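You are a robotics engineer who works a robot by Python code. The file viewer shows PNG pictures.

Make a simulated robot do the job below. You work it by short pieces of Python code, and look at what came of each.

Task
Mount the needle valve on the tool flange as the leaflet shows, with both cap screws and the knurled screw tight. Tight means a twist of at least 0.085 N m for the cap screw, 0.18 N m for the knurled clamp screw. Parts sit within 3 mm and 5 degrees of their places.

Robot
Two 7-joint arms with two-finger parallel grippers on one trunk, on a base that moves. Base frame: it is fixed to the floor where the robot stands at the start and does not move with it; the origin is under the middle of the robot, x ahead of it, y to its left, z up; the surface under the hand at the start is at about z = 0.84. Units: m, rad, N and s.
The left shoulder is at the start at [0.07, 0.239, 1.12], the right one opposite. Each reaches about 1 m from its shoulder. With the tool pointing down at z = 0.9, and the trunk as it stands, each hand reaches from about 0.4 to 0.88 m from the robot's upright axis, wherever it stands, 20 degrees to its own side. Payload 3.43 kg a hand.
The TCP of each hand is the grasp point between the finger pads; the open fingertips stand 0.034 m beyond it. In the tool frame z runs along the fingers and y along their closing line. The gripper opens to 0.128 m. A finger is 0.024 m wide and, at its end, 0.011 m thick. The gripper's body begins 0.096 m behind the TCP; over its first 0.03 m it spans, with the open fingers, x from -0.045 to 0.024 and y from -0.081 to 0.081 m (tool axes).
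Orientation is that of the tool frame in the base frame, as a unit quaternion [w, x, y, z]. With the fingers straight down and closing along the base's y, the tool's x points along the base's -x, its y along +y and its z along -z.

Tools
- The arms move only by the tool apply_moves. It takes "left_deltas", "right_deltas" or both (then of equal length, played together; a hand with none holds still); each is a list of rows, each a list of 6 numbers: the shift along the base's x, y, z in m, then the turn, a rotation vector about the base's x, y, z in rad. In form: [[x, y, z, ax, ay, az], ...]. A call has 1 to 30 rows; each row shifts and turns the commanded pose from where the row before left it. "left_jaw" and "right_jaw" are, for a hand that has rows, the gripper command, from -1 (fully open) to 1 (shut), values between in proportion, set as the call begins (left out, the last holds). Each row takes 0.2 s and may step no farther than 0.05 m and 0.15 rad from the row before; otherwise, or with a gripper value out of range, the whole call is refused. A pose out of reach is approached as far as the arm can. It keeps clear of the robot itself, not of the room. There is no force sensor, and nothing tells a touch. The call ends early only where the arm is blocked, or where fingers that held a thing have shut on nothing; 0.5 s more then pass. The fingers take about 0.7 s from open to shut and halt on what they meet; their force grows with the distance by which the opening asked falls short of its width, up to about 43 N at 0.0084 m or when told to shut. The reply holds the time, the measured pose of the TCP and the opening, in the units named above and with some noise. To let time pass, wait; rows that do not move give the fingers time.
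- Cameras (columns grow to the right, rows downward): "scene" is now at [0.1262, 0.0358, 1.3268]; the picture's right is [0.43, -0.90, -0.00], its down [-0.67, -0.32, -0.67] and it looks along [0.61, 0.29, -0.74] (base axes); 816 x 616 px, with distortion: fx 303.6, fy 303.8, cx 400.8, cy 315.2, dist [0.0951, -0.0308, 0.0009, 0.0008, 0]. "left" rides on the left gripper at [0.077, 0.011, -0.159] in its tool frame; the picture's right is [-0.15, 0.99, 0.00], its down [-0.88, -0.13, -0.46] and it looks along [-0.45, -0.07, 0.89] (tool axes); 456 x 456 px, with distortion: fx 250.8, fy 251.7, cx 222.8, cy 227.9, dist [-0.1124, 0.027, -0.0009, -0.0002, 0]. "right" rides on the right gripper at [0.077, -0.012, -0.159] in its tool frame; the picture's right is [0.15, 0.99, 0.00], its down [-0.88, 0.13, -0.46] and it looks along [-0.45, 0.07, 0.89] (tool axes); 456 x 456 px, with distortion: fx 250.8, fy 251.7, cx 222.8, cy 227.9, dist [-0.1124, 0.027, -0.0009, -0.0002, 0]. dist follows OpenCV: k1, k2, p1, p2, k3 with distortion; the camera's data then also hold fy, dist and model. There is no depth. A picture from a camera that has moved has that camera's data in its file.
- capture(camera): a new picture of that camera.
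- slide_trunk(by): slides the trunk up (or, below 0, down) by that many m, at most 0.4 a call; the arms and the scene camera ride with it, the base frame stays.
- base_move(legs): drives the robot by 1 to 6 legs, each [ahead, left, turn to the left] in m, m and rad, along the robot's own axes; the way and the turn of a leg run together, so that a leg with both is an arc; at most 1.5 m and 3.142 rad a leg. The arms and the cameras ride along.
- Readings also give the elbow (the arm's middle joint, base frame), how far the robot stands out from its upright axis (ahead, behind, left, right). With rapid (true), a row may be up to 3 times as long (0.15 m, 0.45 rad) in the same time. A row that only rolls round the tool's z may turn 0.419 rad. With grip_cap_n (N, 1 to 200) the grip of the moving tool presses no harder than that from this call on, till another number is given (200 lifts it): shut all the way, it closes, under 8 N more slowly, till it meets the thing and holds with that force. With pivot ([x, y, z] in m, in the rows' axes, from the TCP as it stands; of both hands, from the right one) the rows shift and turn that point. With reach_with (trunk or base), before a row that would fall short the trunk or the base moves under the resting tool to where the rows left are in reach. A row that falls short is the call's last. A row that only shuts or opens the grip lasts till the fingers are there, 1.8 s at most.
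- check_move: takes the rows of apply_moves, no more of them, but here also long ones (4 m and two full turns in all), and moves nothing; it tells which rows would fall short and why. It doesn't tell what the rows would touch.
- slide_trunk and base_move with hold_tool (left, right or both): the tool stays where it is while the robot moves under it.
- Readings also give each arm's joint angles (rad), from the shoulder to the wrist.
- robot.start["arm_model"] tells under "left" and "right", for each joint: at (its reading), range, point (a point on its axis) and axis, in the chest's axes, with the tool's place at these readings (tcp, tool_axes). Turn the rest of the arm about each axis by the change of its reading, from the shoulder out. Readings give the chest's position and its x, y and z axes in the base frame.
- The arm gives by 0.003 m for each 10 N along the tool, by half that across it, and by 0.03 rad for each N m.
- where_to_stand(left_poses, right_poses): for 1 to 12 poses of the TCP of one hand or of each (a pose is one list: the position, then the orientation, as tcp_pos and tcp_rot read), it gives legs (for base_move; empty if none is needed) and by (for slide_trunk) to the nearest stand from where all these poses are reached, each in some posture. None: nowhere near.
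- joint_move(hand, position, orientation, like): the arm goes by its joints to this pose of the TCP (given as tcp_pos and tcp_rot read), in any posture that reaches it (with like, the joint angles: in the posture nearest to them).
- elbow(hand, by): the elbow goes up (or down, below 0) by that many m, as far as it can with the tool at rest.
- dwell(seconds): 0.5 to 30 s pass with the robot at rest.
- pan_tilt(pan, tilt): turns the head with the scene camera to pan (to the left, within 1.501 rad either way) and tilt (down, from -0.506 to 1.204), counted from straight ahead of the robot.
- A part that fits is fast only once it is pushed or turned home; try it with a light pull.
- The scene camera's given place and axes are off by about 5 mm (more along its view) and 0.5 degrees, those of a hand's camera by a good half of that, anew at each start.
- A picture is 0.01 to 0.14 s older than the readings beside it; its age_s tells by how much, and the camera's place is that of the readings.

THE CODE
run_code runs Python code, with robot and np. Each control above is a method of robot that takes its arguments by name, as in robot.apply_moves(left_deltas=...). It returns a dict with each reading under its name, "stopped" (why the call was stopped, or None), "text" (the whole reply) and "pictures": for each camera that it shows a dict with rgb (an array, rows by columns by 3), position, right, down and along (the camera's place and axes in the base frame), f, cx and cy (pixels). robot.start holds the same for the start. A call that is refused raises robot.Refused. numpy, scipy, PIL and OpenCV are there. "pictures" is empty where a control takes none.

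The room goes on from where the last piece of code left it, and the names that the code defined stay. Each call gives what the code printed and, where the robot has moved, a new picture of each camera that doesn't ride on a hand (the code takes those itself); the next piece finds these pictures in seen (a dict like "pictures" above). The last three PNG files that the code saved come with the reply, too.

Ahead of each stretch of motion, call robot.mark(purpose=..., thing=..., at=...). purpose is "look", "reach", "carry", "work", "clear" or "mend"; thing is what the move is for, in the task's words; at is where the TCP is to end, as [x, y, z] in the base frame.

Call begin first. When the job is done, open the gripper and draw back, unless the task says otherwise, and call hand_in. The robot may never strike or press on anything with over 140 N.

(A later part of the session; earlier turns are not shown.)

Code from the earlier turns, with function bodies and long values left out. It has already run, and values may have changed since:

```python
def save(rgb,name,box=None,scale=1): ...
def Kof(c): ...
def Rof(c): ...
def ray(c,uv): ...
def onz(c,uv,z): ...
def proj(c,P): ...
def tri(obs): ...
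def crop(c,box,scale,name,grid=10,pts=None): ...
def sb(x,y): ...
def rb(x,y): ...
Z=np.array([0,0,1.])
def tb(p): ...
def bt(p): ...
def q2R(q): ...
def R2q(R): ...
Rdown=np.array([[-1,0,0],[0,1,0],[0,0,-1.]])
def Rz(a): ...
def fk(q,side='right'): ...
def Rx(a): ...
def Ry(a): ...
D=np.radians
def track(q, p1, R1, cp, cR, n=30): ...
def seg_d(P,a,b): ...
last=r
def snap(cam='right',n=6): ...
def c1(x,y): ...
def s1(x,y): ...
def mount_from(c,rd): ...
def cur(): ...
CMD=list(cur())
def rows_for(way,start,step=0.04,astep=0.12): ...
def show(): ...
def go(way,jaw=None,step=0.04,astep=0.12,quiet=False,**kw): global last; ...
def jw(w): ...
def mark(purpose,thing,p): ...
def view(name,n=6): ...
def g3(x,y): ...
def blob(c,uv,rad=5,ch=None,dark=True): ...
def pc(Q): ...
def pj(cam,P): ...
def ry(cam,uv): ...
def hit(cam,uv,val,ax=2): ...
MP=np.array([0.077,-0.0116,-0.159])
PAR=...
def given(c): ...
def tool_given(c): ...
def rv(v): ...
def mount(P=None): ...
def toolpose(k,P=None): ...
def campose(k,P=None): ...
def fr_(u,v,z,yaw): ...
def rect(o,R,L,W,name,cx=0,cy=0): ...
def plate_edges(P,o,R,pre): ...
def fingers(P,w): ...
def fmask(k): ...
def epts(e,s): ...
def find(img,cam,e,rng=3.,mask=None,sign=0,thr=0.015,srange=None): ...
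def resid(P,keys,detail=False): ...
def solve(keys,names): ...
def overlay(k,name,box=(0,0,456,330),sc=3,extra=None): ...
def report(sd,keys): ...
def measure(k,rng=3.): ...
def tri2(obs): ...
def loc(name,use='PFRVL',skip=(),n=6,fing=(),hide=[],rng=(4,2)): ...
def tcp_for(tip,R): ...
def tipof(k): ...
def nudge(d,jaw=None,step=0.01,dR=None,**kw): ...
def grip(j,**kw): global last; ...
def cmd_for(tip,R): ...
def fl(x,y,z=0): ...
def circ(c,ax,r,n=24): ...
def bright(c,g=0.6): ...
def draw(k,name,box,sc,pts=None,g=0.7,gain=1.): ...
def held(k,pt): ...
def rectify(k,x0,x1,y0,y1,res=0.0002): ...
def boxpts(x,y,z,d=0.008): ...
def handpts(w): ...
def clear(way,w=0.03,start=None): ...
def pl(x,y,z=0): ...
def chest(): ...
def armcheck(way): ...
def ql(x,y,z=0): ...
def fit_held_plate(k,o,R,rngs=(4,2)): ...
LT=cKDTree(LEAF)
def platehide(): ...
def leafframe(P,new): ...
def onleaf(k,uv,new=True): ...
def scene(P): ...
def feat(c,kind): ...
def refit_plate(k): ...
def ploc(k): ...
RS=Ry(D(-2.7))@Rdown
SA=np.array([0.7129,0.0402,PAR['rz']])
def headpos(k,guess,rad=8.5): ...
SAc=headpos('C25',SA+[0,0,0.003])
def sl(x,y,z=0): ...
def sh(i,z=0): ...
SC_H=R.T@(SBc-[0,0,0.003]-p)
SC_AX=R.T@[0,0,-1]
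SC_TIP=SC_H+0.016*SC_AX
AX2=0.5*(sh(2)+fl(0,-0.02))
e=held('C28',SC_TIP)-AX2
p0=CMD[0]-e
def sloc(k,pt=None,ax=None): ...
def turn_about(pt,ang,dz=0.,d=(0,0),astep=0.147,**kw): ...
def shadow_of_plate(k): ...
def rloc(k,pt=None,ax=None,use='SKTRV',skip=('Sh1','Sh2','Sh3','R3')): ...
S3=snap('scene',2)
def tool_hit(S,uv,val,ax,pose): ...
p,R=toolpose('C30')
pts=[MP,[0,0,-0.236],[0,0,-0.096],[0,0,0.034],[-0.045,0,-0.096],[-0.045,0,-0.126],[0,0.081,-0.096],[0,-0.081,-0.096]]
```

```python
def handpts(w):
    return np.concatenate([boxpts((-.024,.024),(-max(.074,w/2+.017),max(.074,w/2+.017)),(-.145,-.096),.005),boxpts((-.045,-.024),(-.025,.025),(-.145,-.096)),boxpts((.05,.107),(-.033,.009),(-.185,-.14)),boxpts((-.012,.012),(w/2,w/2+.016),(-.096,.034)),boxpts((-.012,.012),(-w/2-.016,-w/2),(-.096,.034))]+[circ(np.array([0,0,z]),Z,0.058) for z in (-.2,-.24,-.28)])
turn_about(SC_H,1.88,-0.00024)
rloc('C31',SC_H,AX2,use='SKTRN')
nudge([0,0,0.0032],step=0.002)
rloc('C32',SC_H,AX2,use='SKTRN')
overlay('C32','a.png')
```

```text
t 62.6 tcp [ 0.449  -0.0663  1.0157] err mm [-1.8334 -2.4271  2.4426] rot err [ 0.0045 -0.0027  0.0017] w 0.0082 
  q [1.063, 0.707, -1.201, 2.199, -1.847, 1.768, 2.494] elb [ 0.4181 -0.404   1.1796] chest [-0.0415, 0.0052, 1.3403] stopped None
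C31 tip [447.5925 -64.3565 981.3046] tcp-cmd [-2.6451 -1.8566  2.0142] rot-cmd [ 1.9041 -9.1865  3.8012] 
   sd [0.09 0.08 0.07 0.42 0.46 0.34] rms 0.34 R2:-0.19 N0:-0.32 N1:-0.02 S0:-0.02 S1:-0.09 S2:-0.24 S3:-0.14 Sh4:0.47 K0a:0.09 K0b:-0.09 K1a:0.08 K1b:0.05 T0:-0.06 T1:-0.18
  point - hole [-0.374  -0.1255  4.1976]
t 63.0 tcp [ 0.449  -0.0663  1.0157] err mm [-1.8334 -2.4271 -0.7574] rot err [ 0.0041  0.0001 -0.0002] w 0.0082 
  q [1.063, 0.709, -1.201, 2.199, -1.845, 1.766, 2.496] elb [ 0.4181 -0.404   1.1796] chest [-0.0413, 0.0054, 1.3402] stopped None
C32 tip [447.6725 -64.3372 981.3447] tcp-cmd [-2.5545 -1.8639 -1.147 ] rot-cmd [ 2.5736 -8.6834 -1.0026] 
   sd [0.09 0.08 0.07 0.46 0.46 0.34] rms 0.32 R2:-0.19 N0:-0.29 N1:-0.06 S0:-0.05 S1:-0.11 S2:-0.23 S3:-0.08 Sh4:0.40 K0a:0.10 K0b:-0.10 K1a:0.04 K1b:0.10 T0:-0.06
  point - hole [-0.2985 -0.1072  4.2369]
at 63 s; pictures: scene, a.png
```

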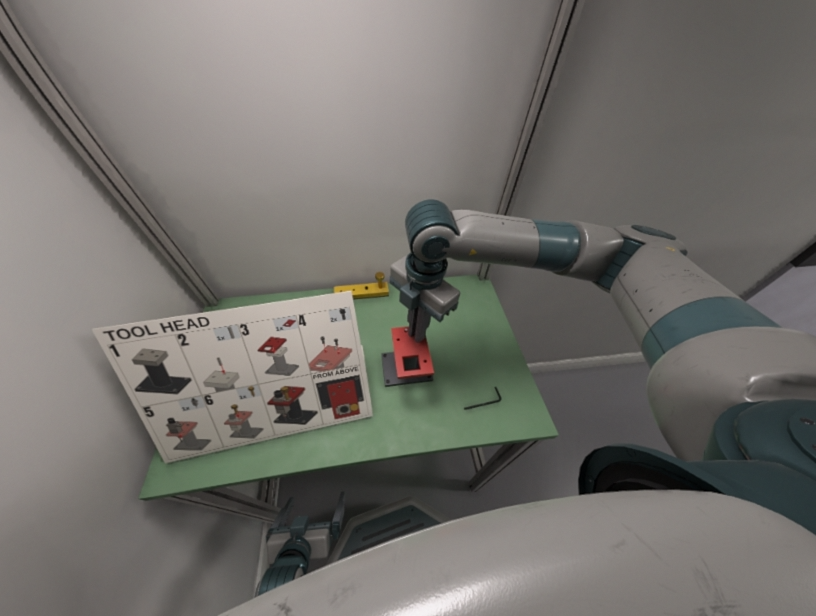

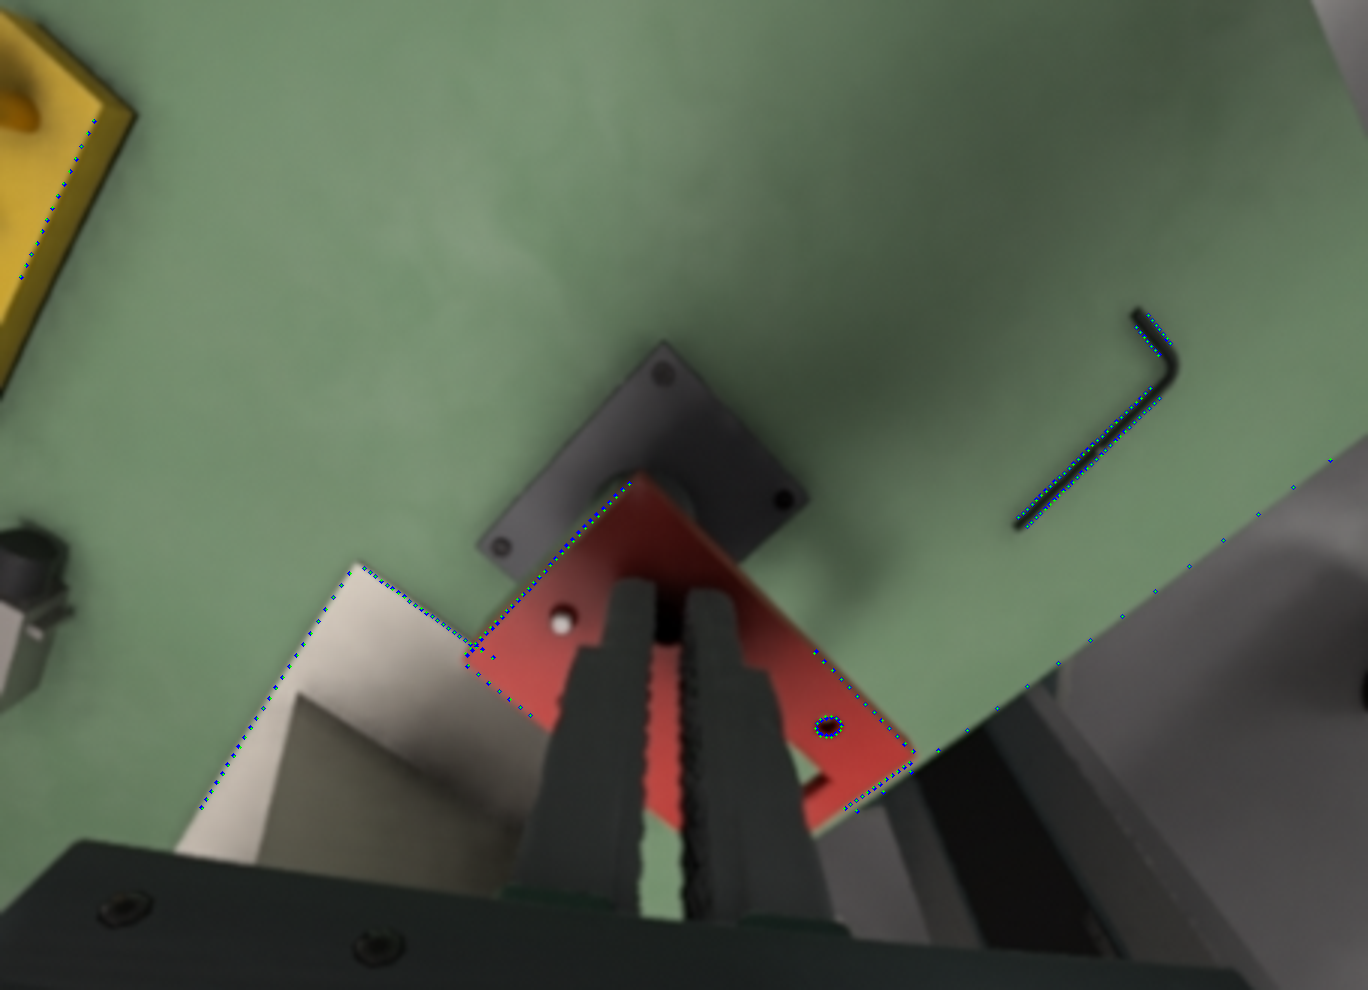

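```python
def roll_way(p0,p1,yaw0,yaw1,astep=0.4):
    n=int(np.ceil(abs(yaw1-yaw0)/astep)); p0=np.array(p0,float); p1=np.array(p1,float)
    return [(p0+(p1-p0)*s,Rz(yaw0+(yaw1-yaw0)*s)@Rdown) for s in np.linspace(0,1,n+1)[1:]]
p0=CMD[0]-[0,0,0.0016]; R0_=CMD[1]; p1=p0+[0,0,0.028]
OFF=np.array([-0.003,0.0008,-0.0002])
w1=[(p0,R0_),(p0,R0_),(p0+[0,0,0.012],R0_),(p1,Rz(-4.08)@Rdown)]
w2=roll_way(p1,(0.61,-0.025,1.035),-4.08,0)
w3=[((0.70,0.04,0.97),RS),(cmd_for(SA+[0,0.0005,0.05],RS),RS,0.02),(cmd_for(SA+[0,0.0005,0.012],RS),RS,0.015)]
if clear(w1+w2+w3,0.018)>0.008:
    mark('clear','cap screw',p1)
    go(w1,jaw=jw(0.018))
    mark('reach','second cap screw',cmd_for(SA+[0,0,0.0015],RS))
    try: go(w2,astep=0.41)
    except robot.Refused as ex:
        print('refused',ex); go(roll_way(p1,(0.61,-0.025,1.035),-4.08,0,0.147),astep=0.15)
    go(w3)
    loc('C33',use='RV',skip=('R3',))
    overlay('C33','a.png'); SAc=headpos('C33',SAc,7.5); print(SAc,(tipof('C33')-SAc)*1e3)
```

```text
clearance (leaflet, wall): [(0.065, 0.229), (0.065, 0.229), (0.065, 0.229), (0.067, 0.229), (0.055, 0.202), (0.052, 0.184), (0.049, 0.174), (0.045, 0.17), (0.045, 0.17), (0.052, 0.16), (0.067, 0.147), (0.072, 0.131), (0.072, 0.126), (0.074, 0.122), (0.081, 0.107), (0.078, 0.027), (0.098, 0.012), (0.11, 0.012)]
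t 64.3 tcp [ 0.4492 -0.0648  1.0433] err mm [-1.6748 -0.9797  0.4426] rot err [0.0021 0.006  0.0023] w 0.0183 
  q [1.185, 0.702, -1.272, 2.222, -1.778, 1.775, 2.56] elb [ 0.4326 -0.3972  1.2164] chest [-0.0413, 0.005, 1.3388] stopped None
refused row 1 steps farther than a row can; nothing moved
t 70.4 tcp [ 0.6072 -0.0282  1.035 ] err mm [-2.8463 -3.1977  0.    ] rot err [ 0.002  -0.0004 -0.0009] w 0.0183 
  q [1.41, 0.564, -1.506, 1.67, -1.712, 1.56, -1.869] elb [ 0.4732 -0.3397  1.2814] chest [-0.0421, 0.0059, 1.3399] stopped None
t 72.6 tcp [0.7094 0.0359 0.9073] err mm [-4.935  -3.9624  0.3326] rot err [ 0.0014  0.002  -0.0009] w 0.0183 
  q [1.279, 0.262, -1.56, 1.03, -1.82, 1.342, -2.176] elb [ 0.4808 -0.2138  1.2184] chest [-0.0427, 0.0064, 1.3376] stopped None
C33 tip [712.5639  39.6771 872.3184] tcp-cmd [-3.7053 -0.2745 -0.7062] rot-cmd [  1.4561 -10.874    1.1881] 
   sd [0.15 0.16 0.23 1.23 1.96 0.69] rms 0.19 R0:0.04 R1:0.18 R2:0.06 V1:0.24 V2:0.17 V3:0.25
[0.7127 0.0407 0.8638] [-0.0931 -1.0156  8.5132]
at 73 s; pictures: scene, a.png
```

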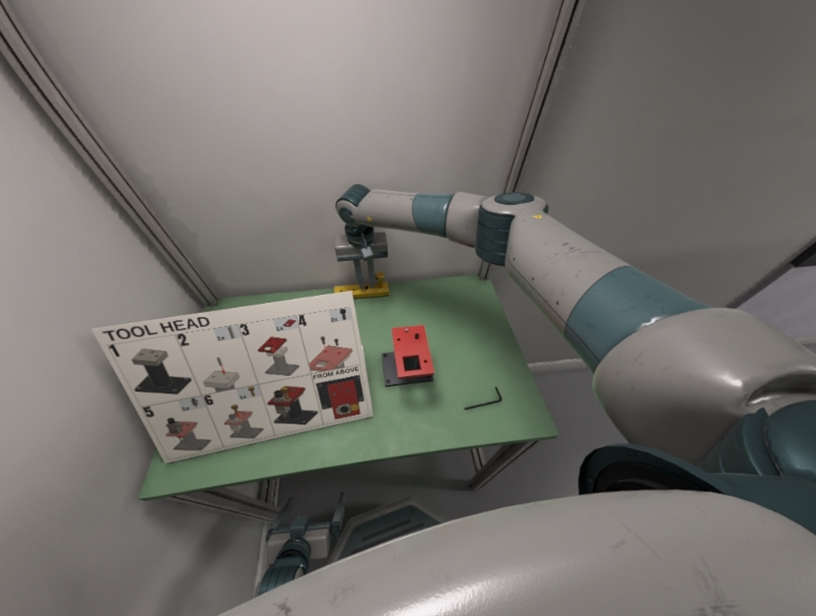

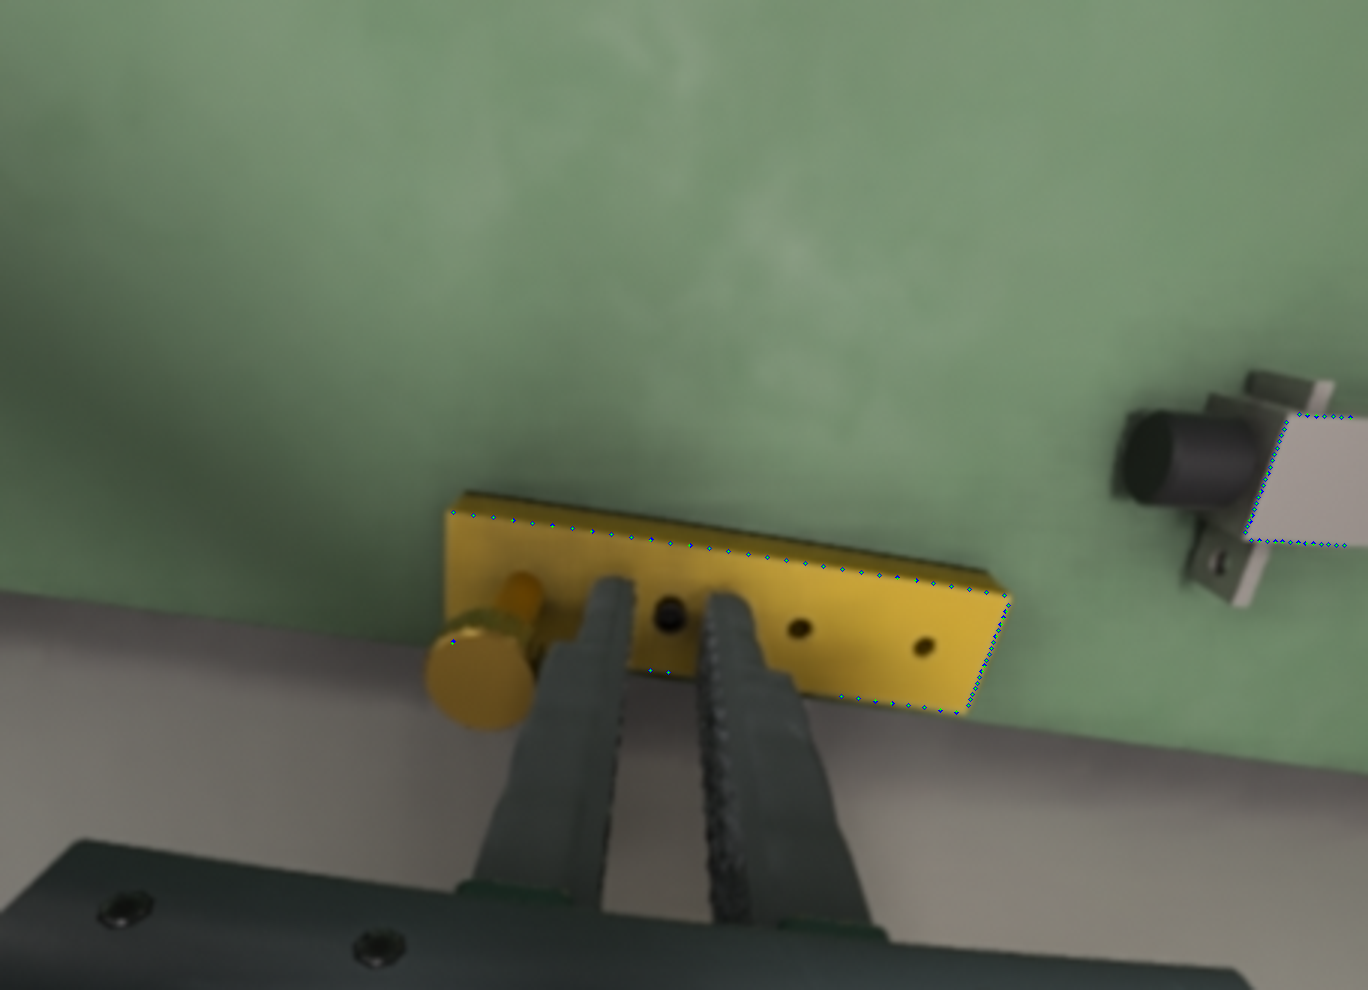

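```python
loc('C33',use='RV'); SAc=headpos('C33',SAc,7.5); print(SAc,(tipof('C33')-SAc)*1e3)
nudge(SAc+[-0.0003,0,-0.003+0.0014]-tipof('C33'),step=0.005)
loc('C34',use='RV')
SAc=headpos('C34',SAc,8); e=tipof('C34')-SAc; print('tip - head centre',e*1e3)
draw('C34','a.png',(140,170,280,260),8,None,0.6,1.3)
if abs(e[0])<0.0015 and abs(e[1])<0.001 and e[2]<-0.0005:
    grip(1); loc('C35',use='RV'); draw('C35','b.png',(170,170,280,250),10,None,0.6,1.3)
```

```text
C33 tip [712.3249  39.1986 872.9948] tcp-cmd [-3.9081 -0.7034 -0.0277] rot-cmd [ 0.0425 -9.8068  0.3148] 
   sd [0.14 0.15 0.15 1.75 2.1  0.65] rms 0.24 R0:-0.04 R1:0.38 R2:0.06 R3:0.07 V1:0.13 V2:0.23 V3:0.23
[0.7127 0.0402 0.8638] [-0.4022 -1.0462  9.1896]
t 73.6 tcp [0.7114 0.0376 0.8971] err mm [-2.9645 -3.3703  0.9222] rot err [ 0.0014  0.002  -0.0009] w 0.0183 
  q [1.265, 0.251, -1.564, 1.005, -1.826, 1.326, -2.187] elb [ 0.4796 -0.2114  1.2124] chest [-0.0427, 0.0064, 1.3376] stopped None
C34 tip [712.9097  39.7393 862.9142] tcp-cmd [-3.4162 -1.2244  0.6819] rot-cmd [ 0.5779 -9.5346 -1.2344] 
   sd [0.12 0.12 0.14 1.56 2.07 0.64] rms 0.28 R0:-0.09 R1:0.44 R2:0.03 R3:0.08 V1:0.11 V2:0.23 V3:0.22
tip - head centre [ 0.2345 -0.3897 -0.8909]
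width 0.0081 None 74.1
C35 tip [712.1154  40.2434 862.1897] tcp-cmd [-4.1804 -0.6616 -0.041 ] rot-cmd [-1.1473 -8.6484 -1.3039] 
   sd [0.11 0.11 0.13 1.4  1.95 0.63] rms 0.28 R0:-0.09 R1:0.36 R2:0.06 R3:0.01 V1:0.21 V2:0.21 V3:0.19
at 74 s; pictures: scene, a.png, b.png
```

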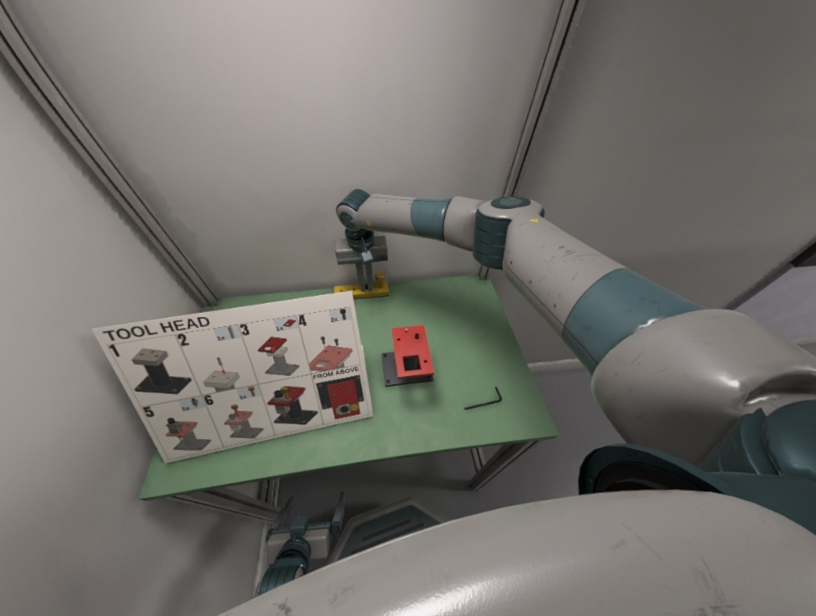

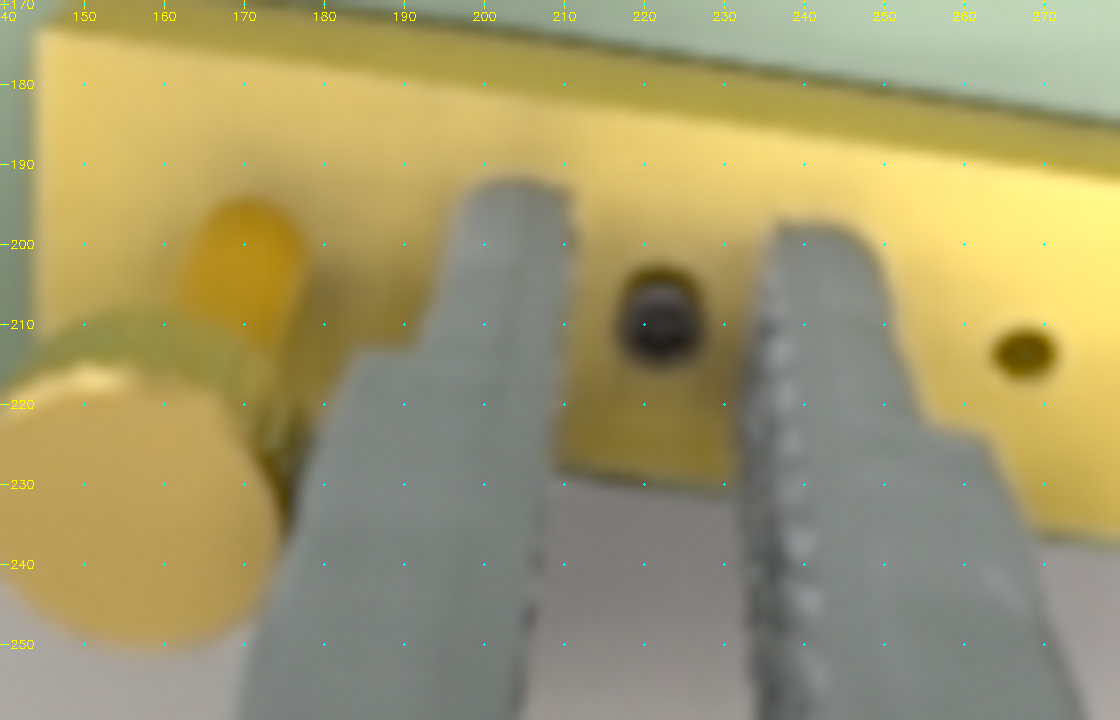

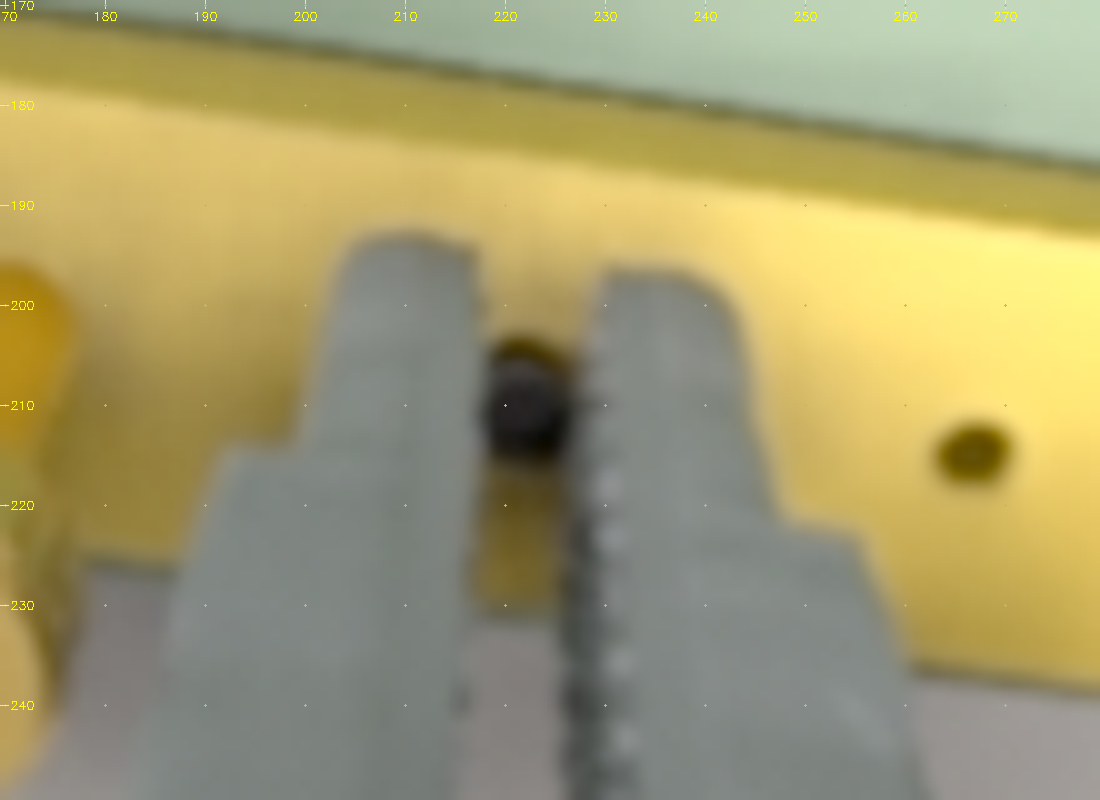

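```python
p,R=toolpose('C35'); SC_H=R.T@(SAc-[0,0,0.003]-p); SC_H[1]=0; SC_AX=R.T@[0,0,-1]; SC_AX[1]=0; SC_TIP=SC_H+0.016*SC_AX; print(SC_H,SC_AX)
AX3=0.5*(sh(3)+fl(0,0.02)); AX3[2]=PAR['sz']
OFF=np.array([-0.002,-0.002,0.0006])
RS2=Rz(1.1)@Ry(D(-3.0))@Rdown
tgt=AX3+[0,0,0.005]-RS2@SC_TIP-OFF
p0=CMD[0].copy()
way=[(p0+[0,0,0.026],RS,0.009),(p0+[-0.015,0.002,0.085],RS),((0.66,0.01,1.03),RS),((0.50,-0.03,1.055),Rz(1.0)@RS),(tgt+[0.004,0,0.014],RS2,0.025),(tgt,RS2,0.01)]
print('turning clearance',min(LT.query(AX3+[0,0,0.004]+(handpts(0.02)-SC_H)@(Rz(a)@RS2).T)[0].min() for a in np.arange(0,6.3,0.05)),
  min(LT.query(AX3+[0,0,0.035]+handpts(0.02)@(Rz(a)@Rdown).T)[0].min() for a in np.arange(0,6.3,0.05)))
if clear(way,0.01)>0.008:
    mark('carry','second cap screw',tgt-[0,0,0.015])
    go(way,astep=0.145)
    rloc('C36',SC_TIP,AX3,use='SKTNE',skip=('N0','Sh1','Sh2','Sh3'))
    overlay('C36','a.png'); draw('C36','b.png',(190,175,260,235),15,np.r_[pj(mount(),circ(SC_TIP,SC_AX,0.0025,12)),pj(mount(),circ(SC_H-0.005*SC_AX,SC_AX,0.00425,12))],0.6,1.5)
```

```text
[-0.0005  0.      0.0354] [0.0557 0.     0.9984]
turning clearance 0.013539959803690058 0.015184066223375599
clearance (leaflet, wall): [(0.11, 0.012), (0.098, 0.012), (0.088, 0.027), (0.044, 0.067), (0.059, 0.202), (0.058, 0.247)]
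t 78.2 tcp [ 0.4458 -0.0282  1.0313] err mm [-3.739  -3.1908  0.6728] rot err [-0.0023  0.0018  0.0027] w 0.0081 
  q [1.393, 0.653, -1.574, 2.208, -1.78, 1.524, -2.52] elb [ 0.4564 -0.3727  1.2752] chest [-0.0422, 0.0049, 1.3401] stopped None
C36 tip [447.2694 -25.4628 997.044 ] tcp-cmd [-2.9546 -1.9798  0.374 ] rot-cmd [-1.0635  2.8372  3.8801] 
   sd [0.06 0.08 0.13 0.8  0.54 0.42] rms 0.55 S0:-0.08 S1:-0.36 S2:-0.13 S3:-0.45 Sw0:1.07 Sw1:0.92 Sw2:0.50 Sw3:1.21 Sh4:0.31 E0:0.00 E1:-0.01 E2:0.01 E3:-0.05 E4:-0.04 E6:0.03 T0:-0.01
  point - hole [-1.1081 -0.0307  4.7692]
at 78 s; pictures: scene, a.png, b.png
```

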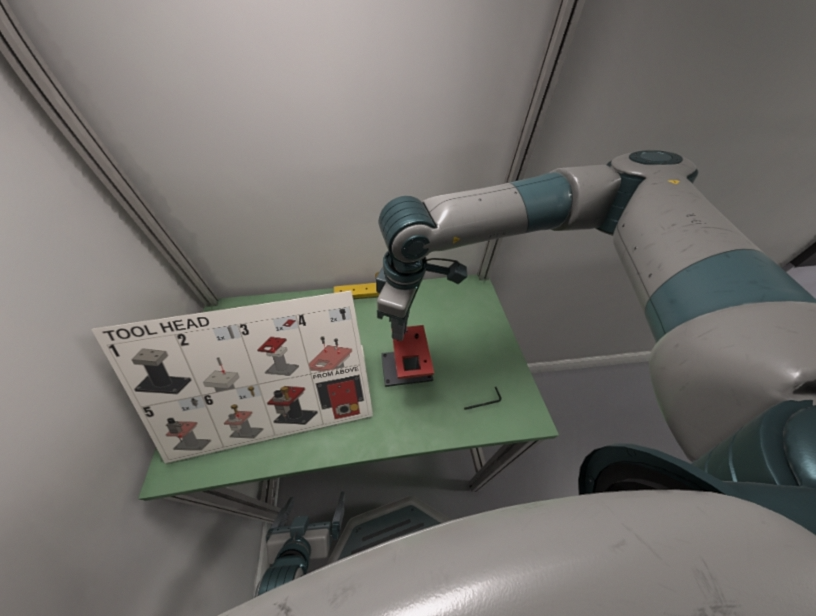

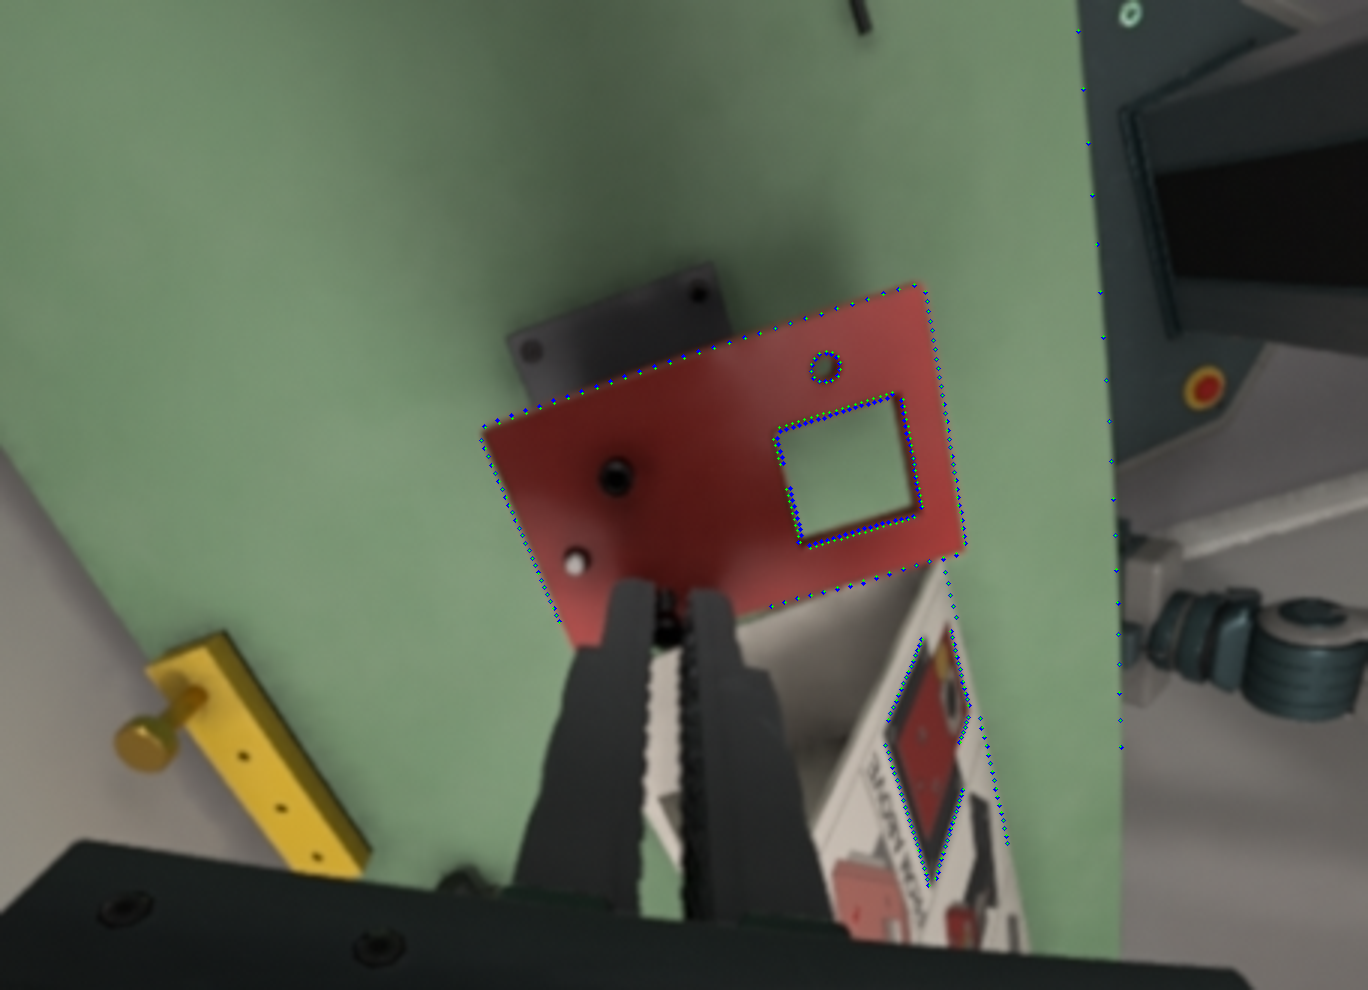

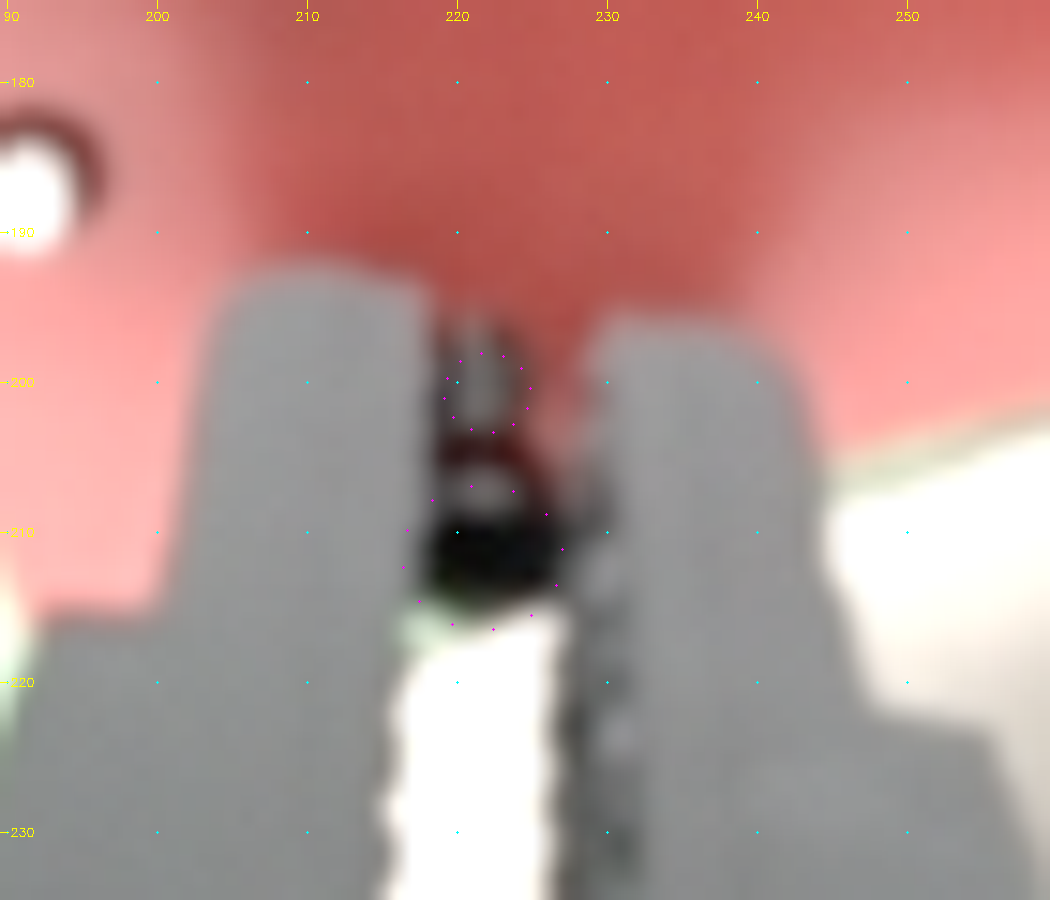

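```python
e=held('C36',SC_TIP)-AX3; p0=CMD[0]-e
go([(p0+[0,0,0.003],RS2),(p0+[0,0,-0.0125],RS2,0.003)])
SK=('N0','Sh1','Sh2','Sh3','Sw0','Sw1','Sw2','Sw3','R3')
rloc('C37',SC_TIP,AX3,use='SKTNER',skip=SK)
draw('C37','b.png',(190,175,260,235),15,pj(mount(),circ(SC_H-0.005*SC_AX,SC_AX,0.00425,12)),0.6,1.5)
```

```text
t 79.9 tcp [ 0.4478 -0.0268  1.0158] err mm [-2.85   -1.7683  2.442 ] rot err [0.0022 0.0013 0.0028] w 0.0081 
  q [1.375, 0.653, -1.602, 2.194, -1.815, 1.497, -2.527] elb [ 0.4579 -0.3759  1.2678] chest [-0.0429, 0.0048, 1.3407] stopped None
C37 tip [448.0225 -24.7271 981.7125] tcp-cmd [-3.4373 -1.3197  2.3068] rot-cmd [ 0.2378 -0.9506  4.4664] 
   sd [0.05 0.07 0.09 0.69 0.36 0.41] rms 0.33 R0:0.14 R2:-0.13 S0:-0.04 S1:-0.69 S2:-0.30 S3:-0.39 Sh4:0.21 E0:-0.01 E1:0.02 E2:-0.12 E3:0.08 E4:0.02 E6:0.08 T0:0.32
  point - hole [ -0.2895   0.7279 -10.5609]
at 80 s; pictures: scene, b.png
```

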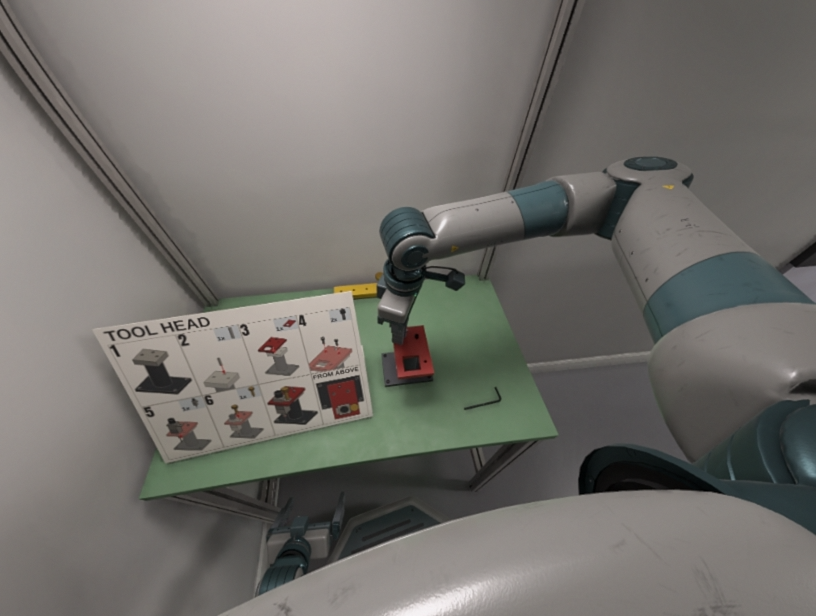

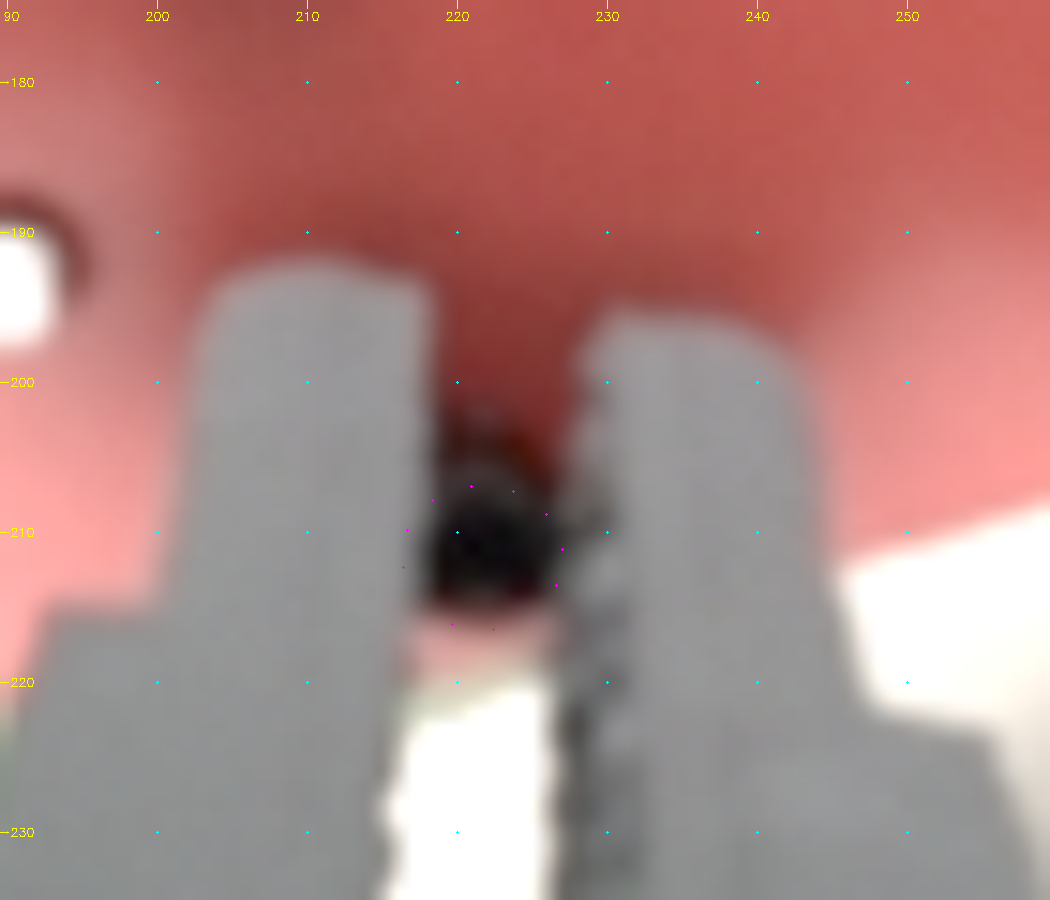

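```python
mark('work','second cap screw',CMD[0])
turn_about(SC_H,1.1,-0.00015,(0.0001,-0.0004))
rloc('C38',SC_H,AX3,use='SKTNE',skip=SK)
turn_about(SC_H,4.1,-0.0006)
rloc('C39',SC_H,AX3,use='SKTRN',skip=SK[1:])
overlay('C39','a.png')
```

```text
t 81.9 tcp [ 0.4466 -0.0262  1.0154] err mm [-2.8402 -2.8652  2.192 ] rot err [ 0.0049 -0.0057  0.0012] w 0.0081 
  q [1.295, 0.62, -1.51, 2.206, -1.869, 1.627, -1.403] elb [ 0.4559 -0.3638  1.2415] chest [-0.0429, 0.0053, 1.3405] stopped None
C38 tip [447.8843 -24.6902 981.8015] tcp-cmd [-3.4271 -1.5072  2.5423] rot-cmd [ 3.9915 -2.3679  3.1845] 
   sd [0.04 0.05 0.06 0.23 0.3  0.15] rms 0.16 N1:-0.05 S0:-0.12 S1:-0.19 S2:-0.05 S3:-0.14 Sh4:0.11 E0:0.07 E1:-0.06 E2:0.08 E3:-0.04 E4:0.03 E5:0.03 E6:0.07 E7:-0.07 K0a:0.05 K0b:0.06 K1a:-0.07 K1b:-0.17 T0:-0.04 T1:0.05
  point - hole [-0.1108  0.3208  5.5289]
t 88.0 tcp [ 0.4503 -0.0267  1.0154] err mm [-2.8437 -1.4817  2.792 ] rot err [ 0.0037 -0.0007  0.0008] w 0.0081 
  q [1.108, 0.621, -1.257, 2.154, -1.845, 1.751, 2.571] elb [ 0.4349 -0.3683  1.1881] chest [-0.0423, 0.0064, 1.3404] stopped None
C39 tip [448.0524 -25.0252 980.6051] tcp-cmd [-4.3463 -1.2377  1.9585] rot-cmd [-0.2055 -8.7167  2.0281] 
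   sd [0.08 0.07 0.08 0.42 0.41 0.33] rms 0.31 R2:-0.19 N0:-0.30 N1:-0.20 S0:-0.15 S1:-0.69 S2:-0.25 S3:-0.20 Sh4:0.19 K0a:0.12 K0b:-0.16 K1a:0.11 K1b:0.07 T0:-0.09
  point - hole [-0.8092  0.4319  4.3284]
at 88 s; pictures: scene, a.png
```

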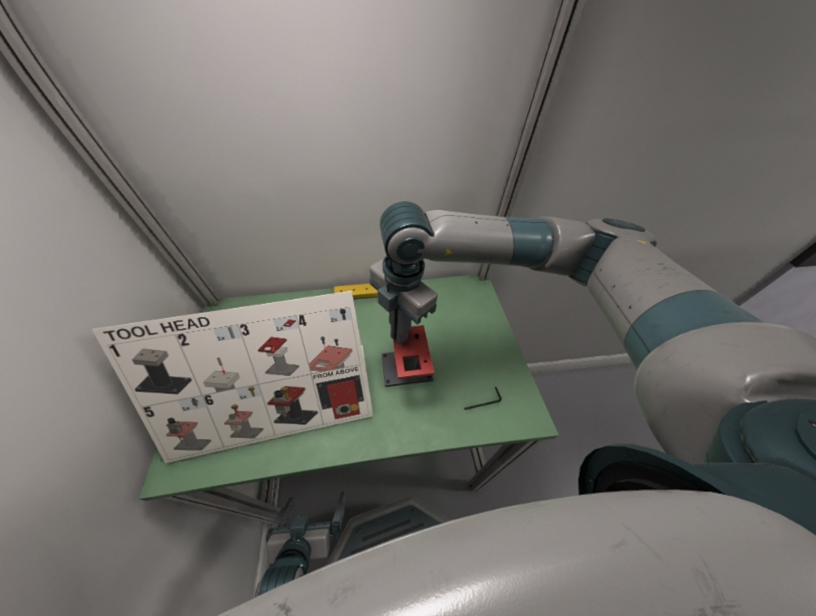

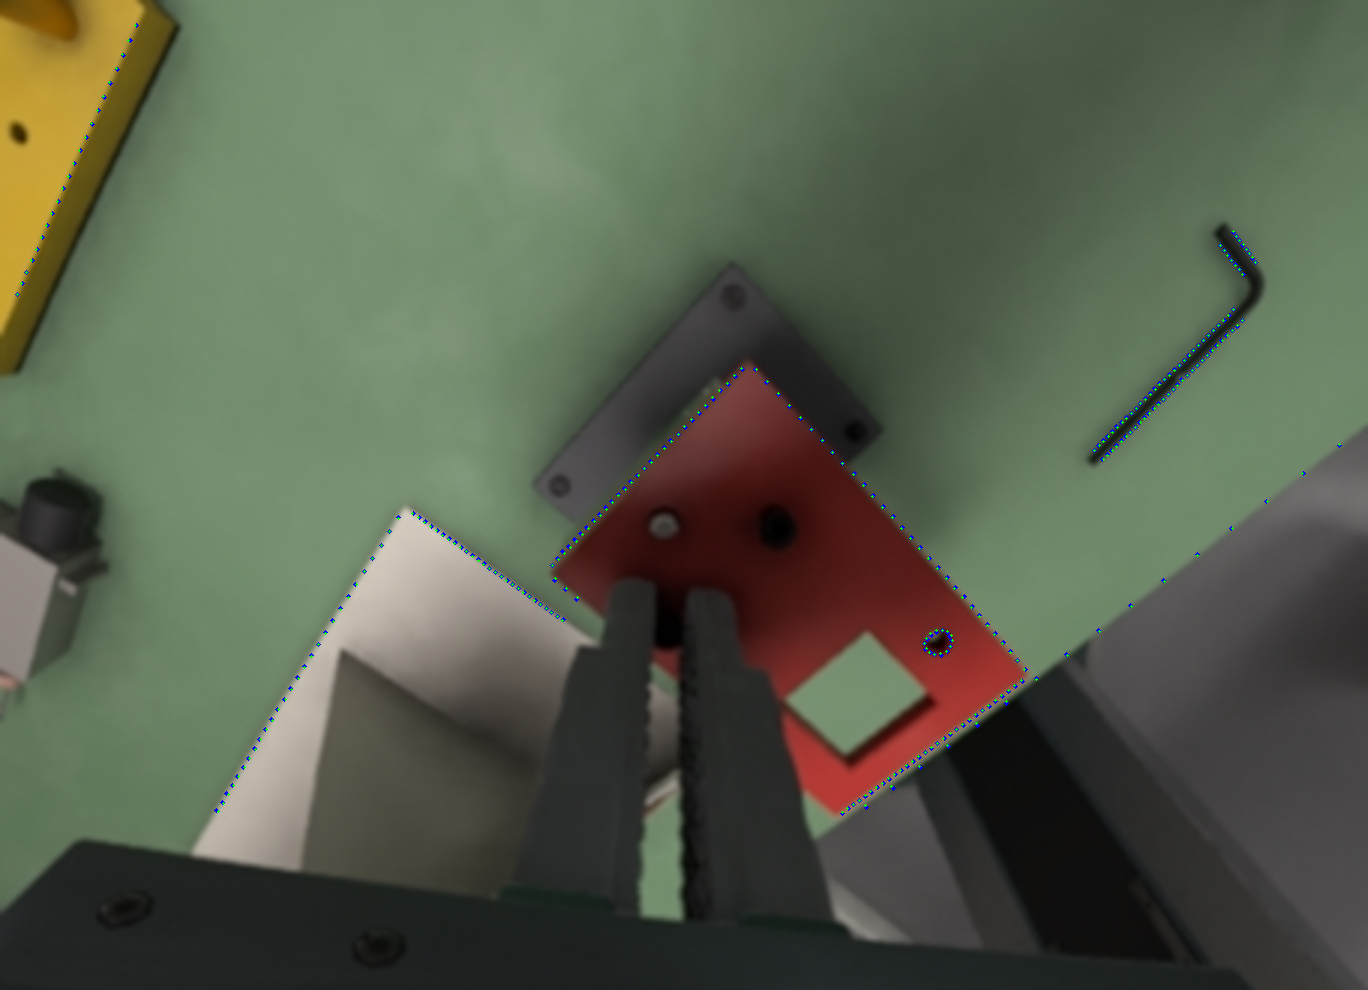

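```python
YAW=[-4.1]
def roll(ang,n=None,**kw):
    # pure roll about the vertical tool axis; ang>0 is clockwise from above
    global last
    n=n or int(np.ceil(abs(ang)/0.41))
    last=robot.apply_moves(right_deltas=[[0,0,0,0,0,float(-ang/n)]]*n,**kw)
    CMD[1]=Rz(-ang)@CMD[1]; YAW[0]-=ang
    if last['stopped']: show()
OFF=np.array([-0.0036,-0.0015,0.0004])
AX3t=AX3+[-0.0003,0.0003,0]
nudge([0,0,0.0017])
grip(jw(0.014))
go([(cmd_for(AX3t+[0,0,0.003],Rdown),Rz(YAW[0])@Rdown)],astep=0.03)
rloc('C40',np.array([0,0,0.034]),AX3t,use='SKTRN',skip=SK[1:])
try:
    roll(-5.15); show()
    rloc('C41',np.array([0,0,0.034]),AX3t,use='SKTNER',skip=SK)
    draw('C41','b.png',(180,145,260,235),11,None,0.6,1.5)
except robot.Refused as ex: print(ex)
draw('C40','a.png',(190,160,275,235),12,None,0.6,1.5)
```

```text
t 88.4 tcp [ 0.4502 -0.0267  1.0154] err mm [-2.9363 -1.4439  1.092 ] rot err [ 0.0008 -0.0009 -0.0011] w 0.0081 
  q [1.108, 0.621, -1.257, 2.155, -1.847, 1.751, 2.574] elb [ 0.4349 -0.3683  1.1881] chest [-0.0423, 0.0064, 1.3404] stopped None
width 0.0142 None 89.2
t 90.1 tcp [ 0.4478 -0.0261  1.0127] err mm [-4.0346 -2.9385  1.2127] rot err [ 0.0009  0.0044 -0.003 ] w 0.0142 
  q [1.117, 0.595, -1.283, 2.159, -1.873, 1.789, 2.606] elb [ 0.4401 -0.3576  1.1862] chest [-0.0424, 0.006, 1.3404] stopped None
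C40 tip [447.8104 -25.3822 978.2   ] tcp-cmd [-4.167  -2.3248  0.7122] rot-cmd [ 4.3093 -3.6298 -4.6913] 
   sd [0.07 0.07 0.08 0.41 0.4  0.34] rms 0.32 R2:-0.28 N0:-0.35 N1:-0.04 S0:-0.12 S1:-0.60 S2:-0.31 S3:-0.17 Sh4:0.28 K0a:0.13 K0b:-0.11 K1a:0.04 K1b:0.09 T0:0.13
  point - hole [-0.4432 -0.6785  3.3128]
t 93.9 tcp [ 0.4482 -0.0253  1.0114] err mm [-3.6946 -2.1052 -0.0873] rot err [ 0.0044  0.0057 -0.0011] w 0.0142 
  q [1.452, 0.616, -1.7, 2.157, -1.759, 1.457, -2.464] elb [ 0.4682 -0.362   1.2888] chest [-0.0423, 0.0061, 1.34] stopped None
C41 tip [448.0101 -24.6496 977.9568] tcp-cmd [-3.7549 -1.5192  0.4694] rot-cmd [ 2.1536  2.6064 -0.1128] 
   sd [0.05 0.06 0.08 0.69 0.32 0.39] rms 0.23 R0:0.17 R2:-0.18 N1:0.24 S0:-0.14 S1:-0.20 S2:-0.34 S3:-0.16 Sh4:0.08 E0:-0.03 E1:-0.01 E2:-0.05 E3:0.05 E4:0.03 E6:0.10 T0:0.22
  point - hole [-0.2435  0.054   3.0696]
at 94 s; pictures: scene, b.png, a.png
```

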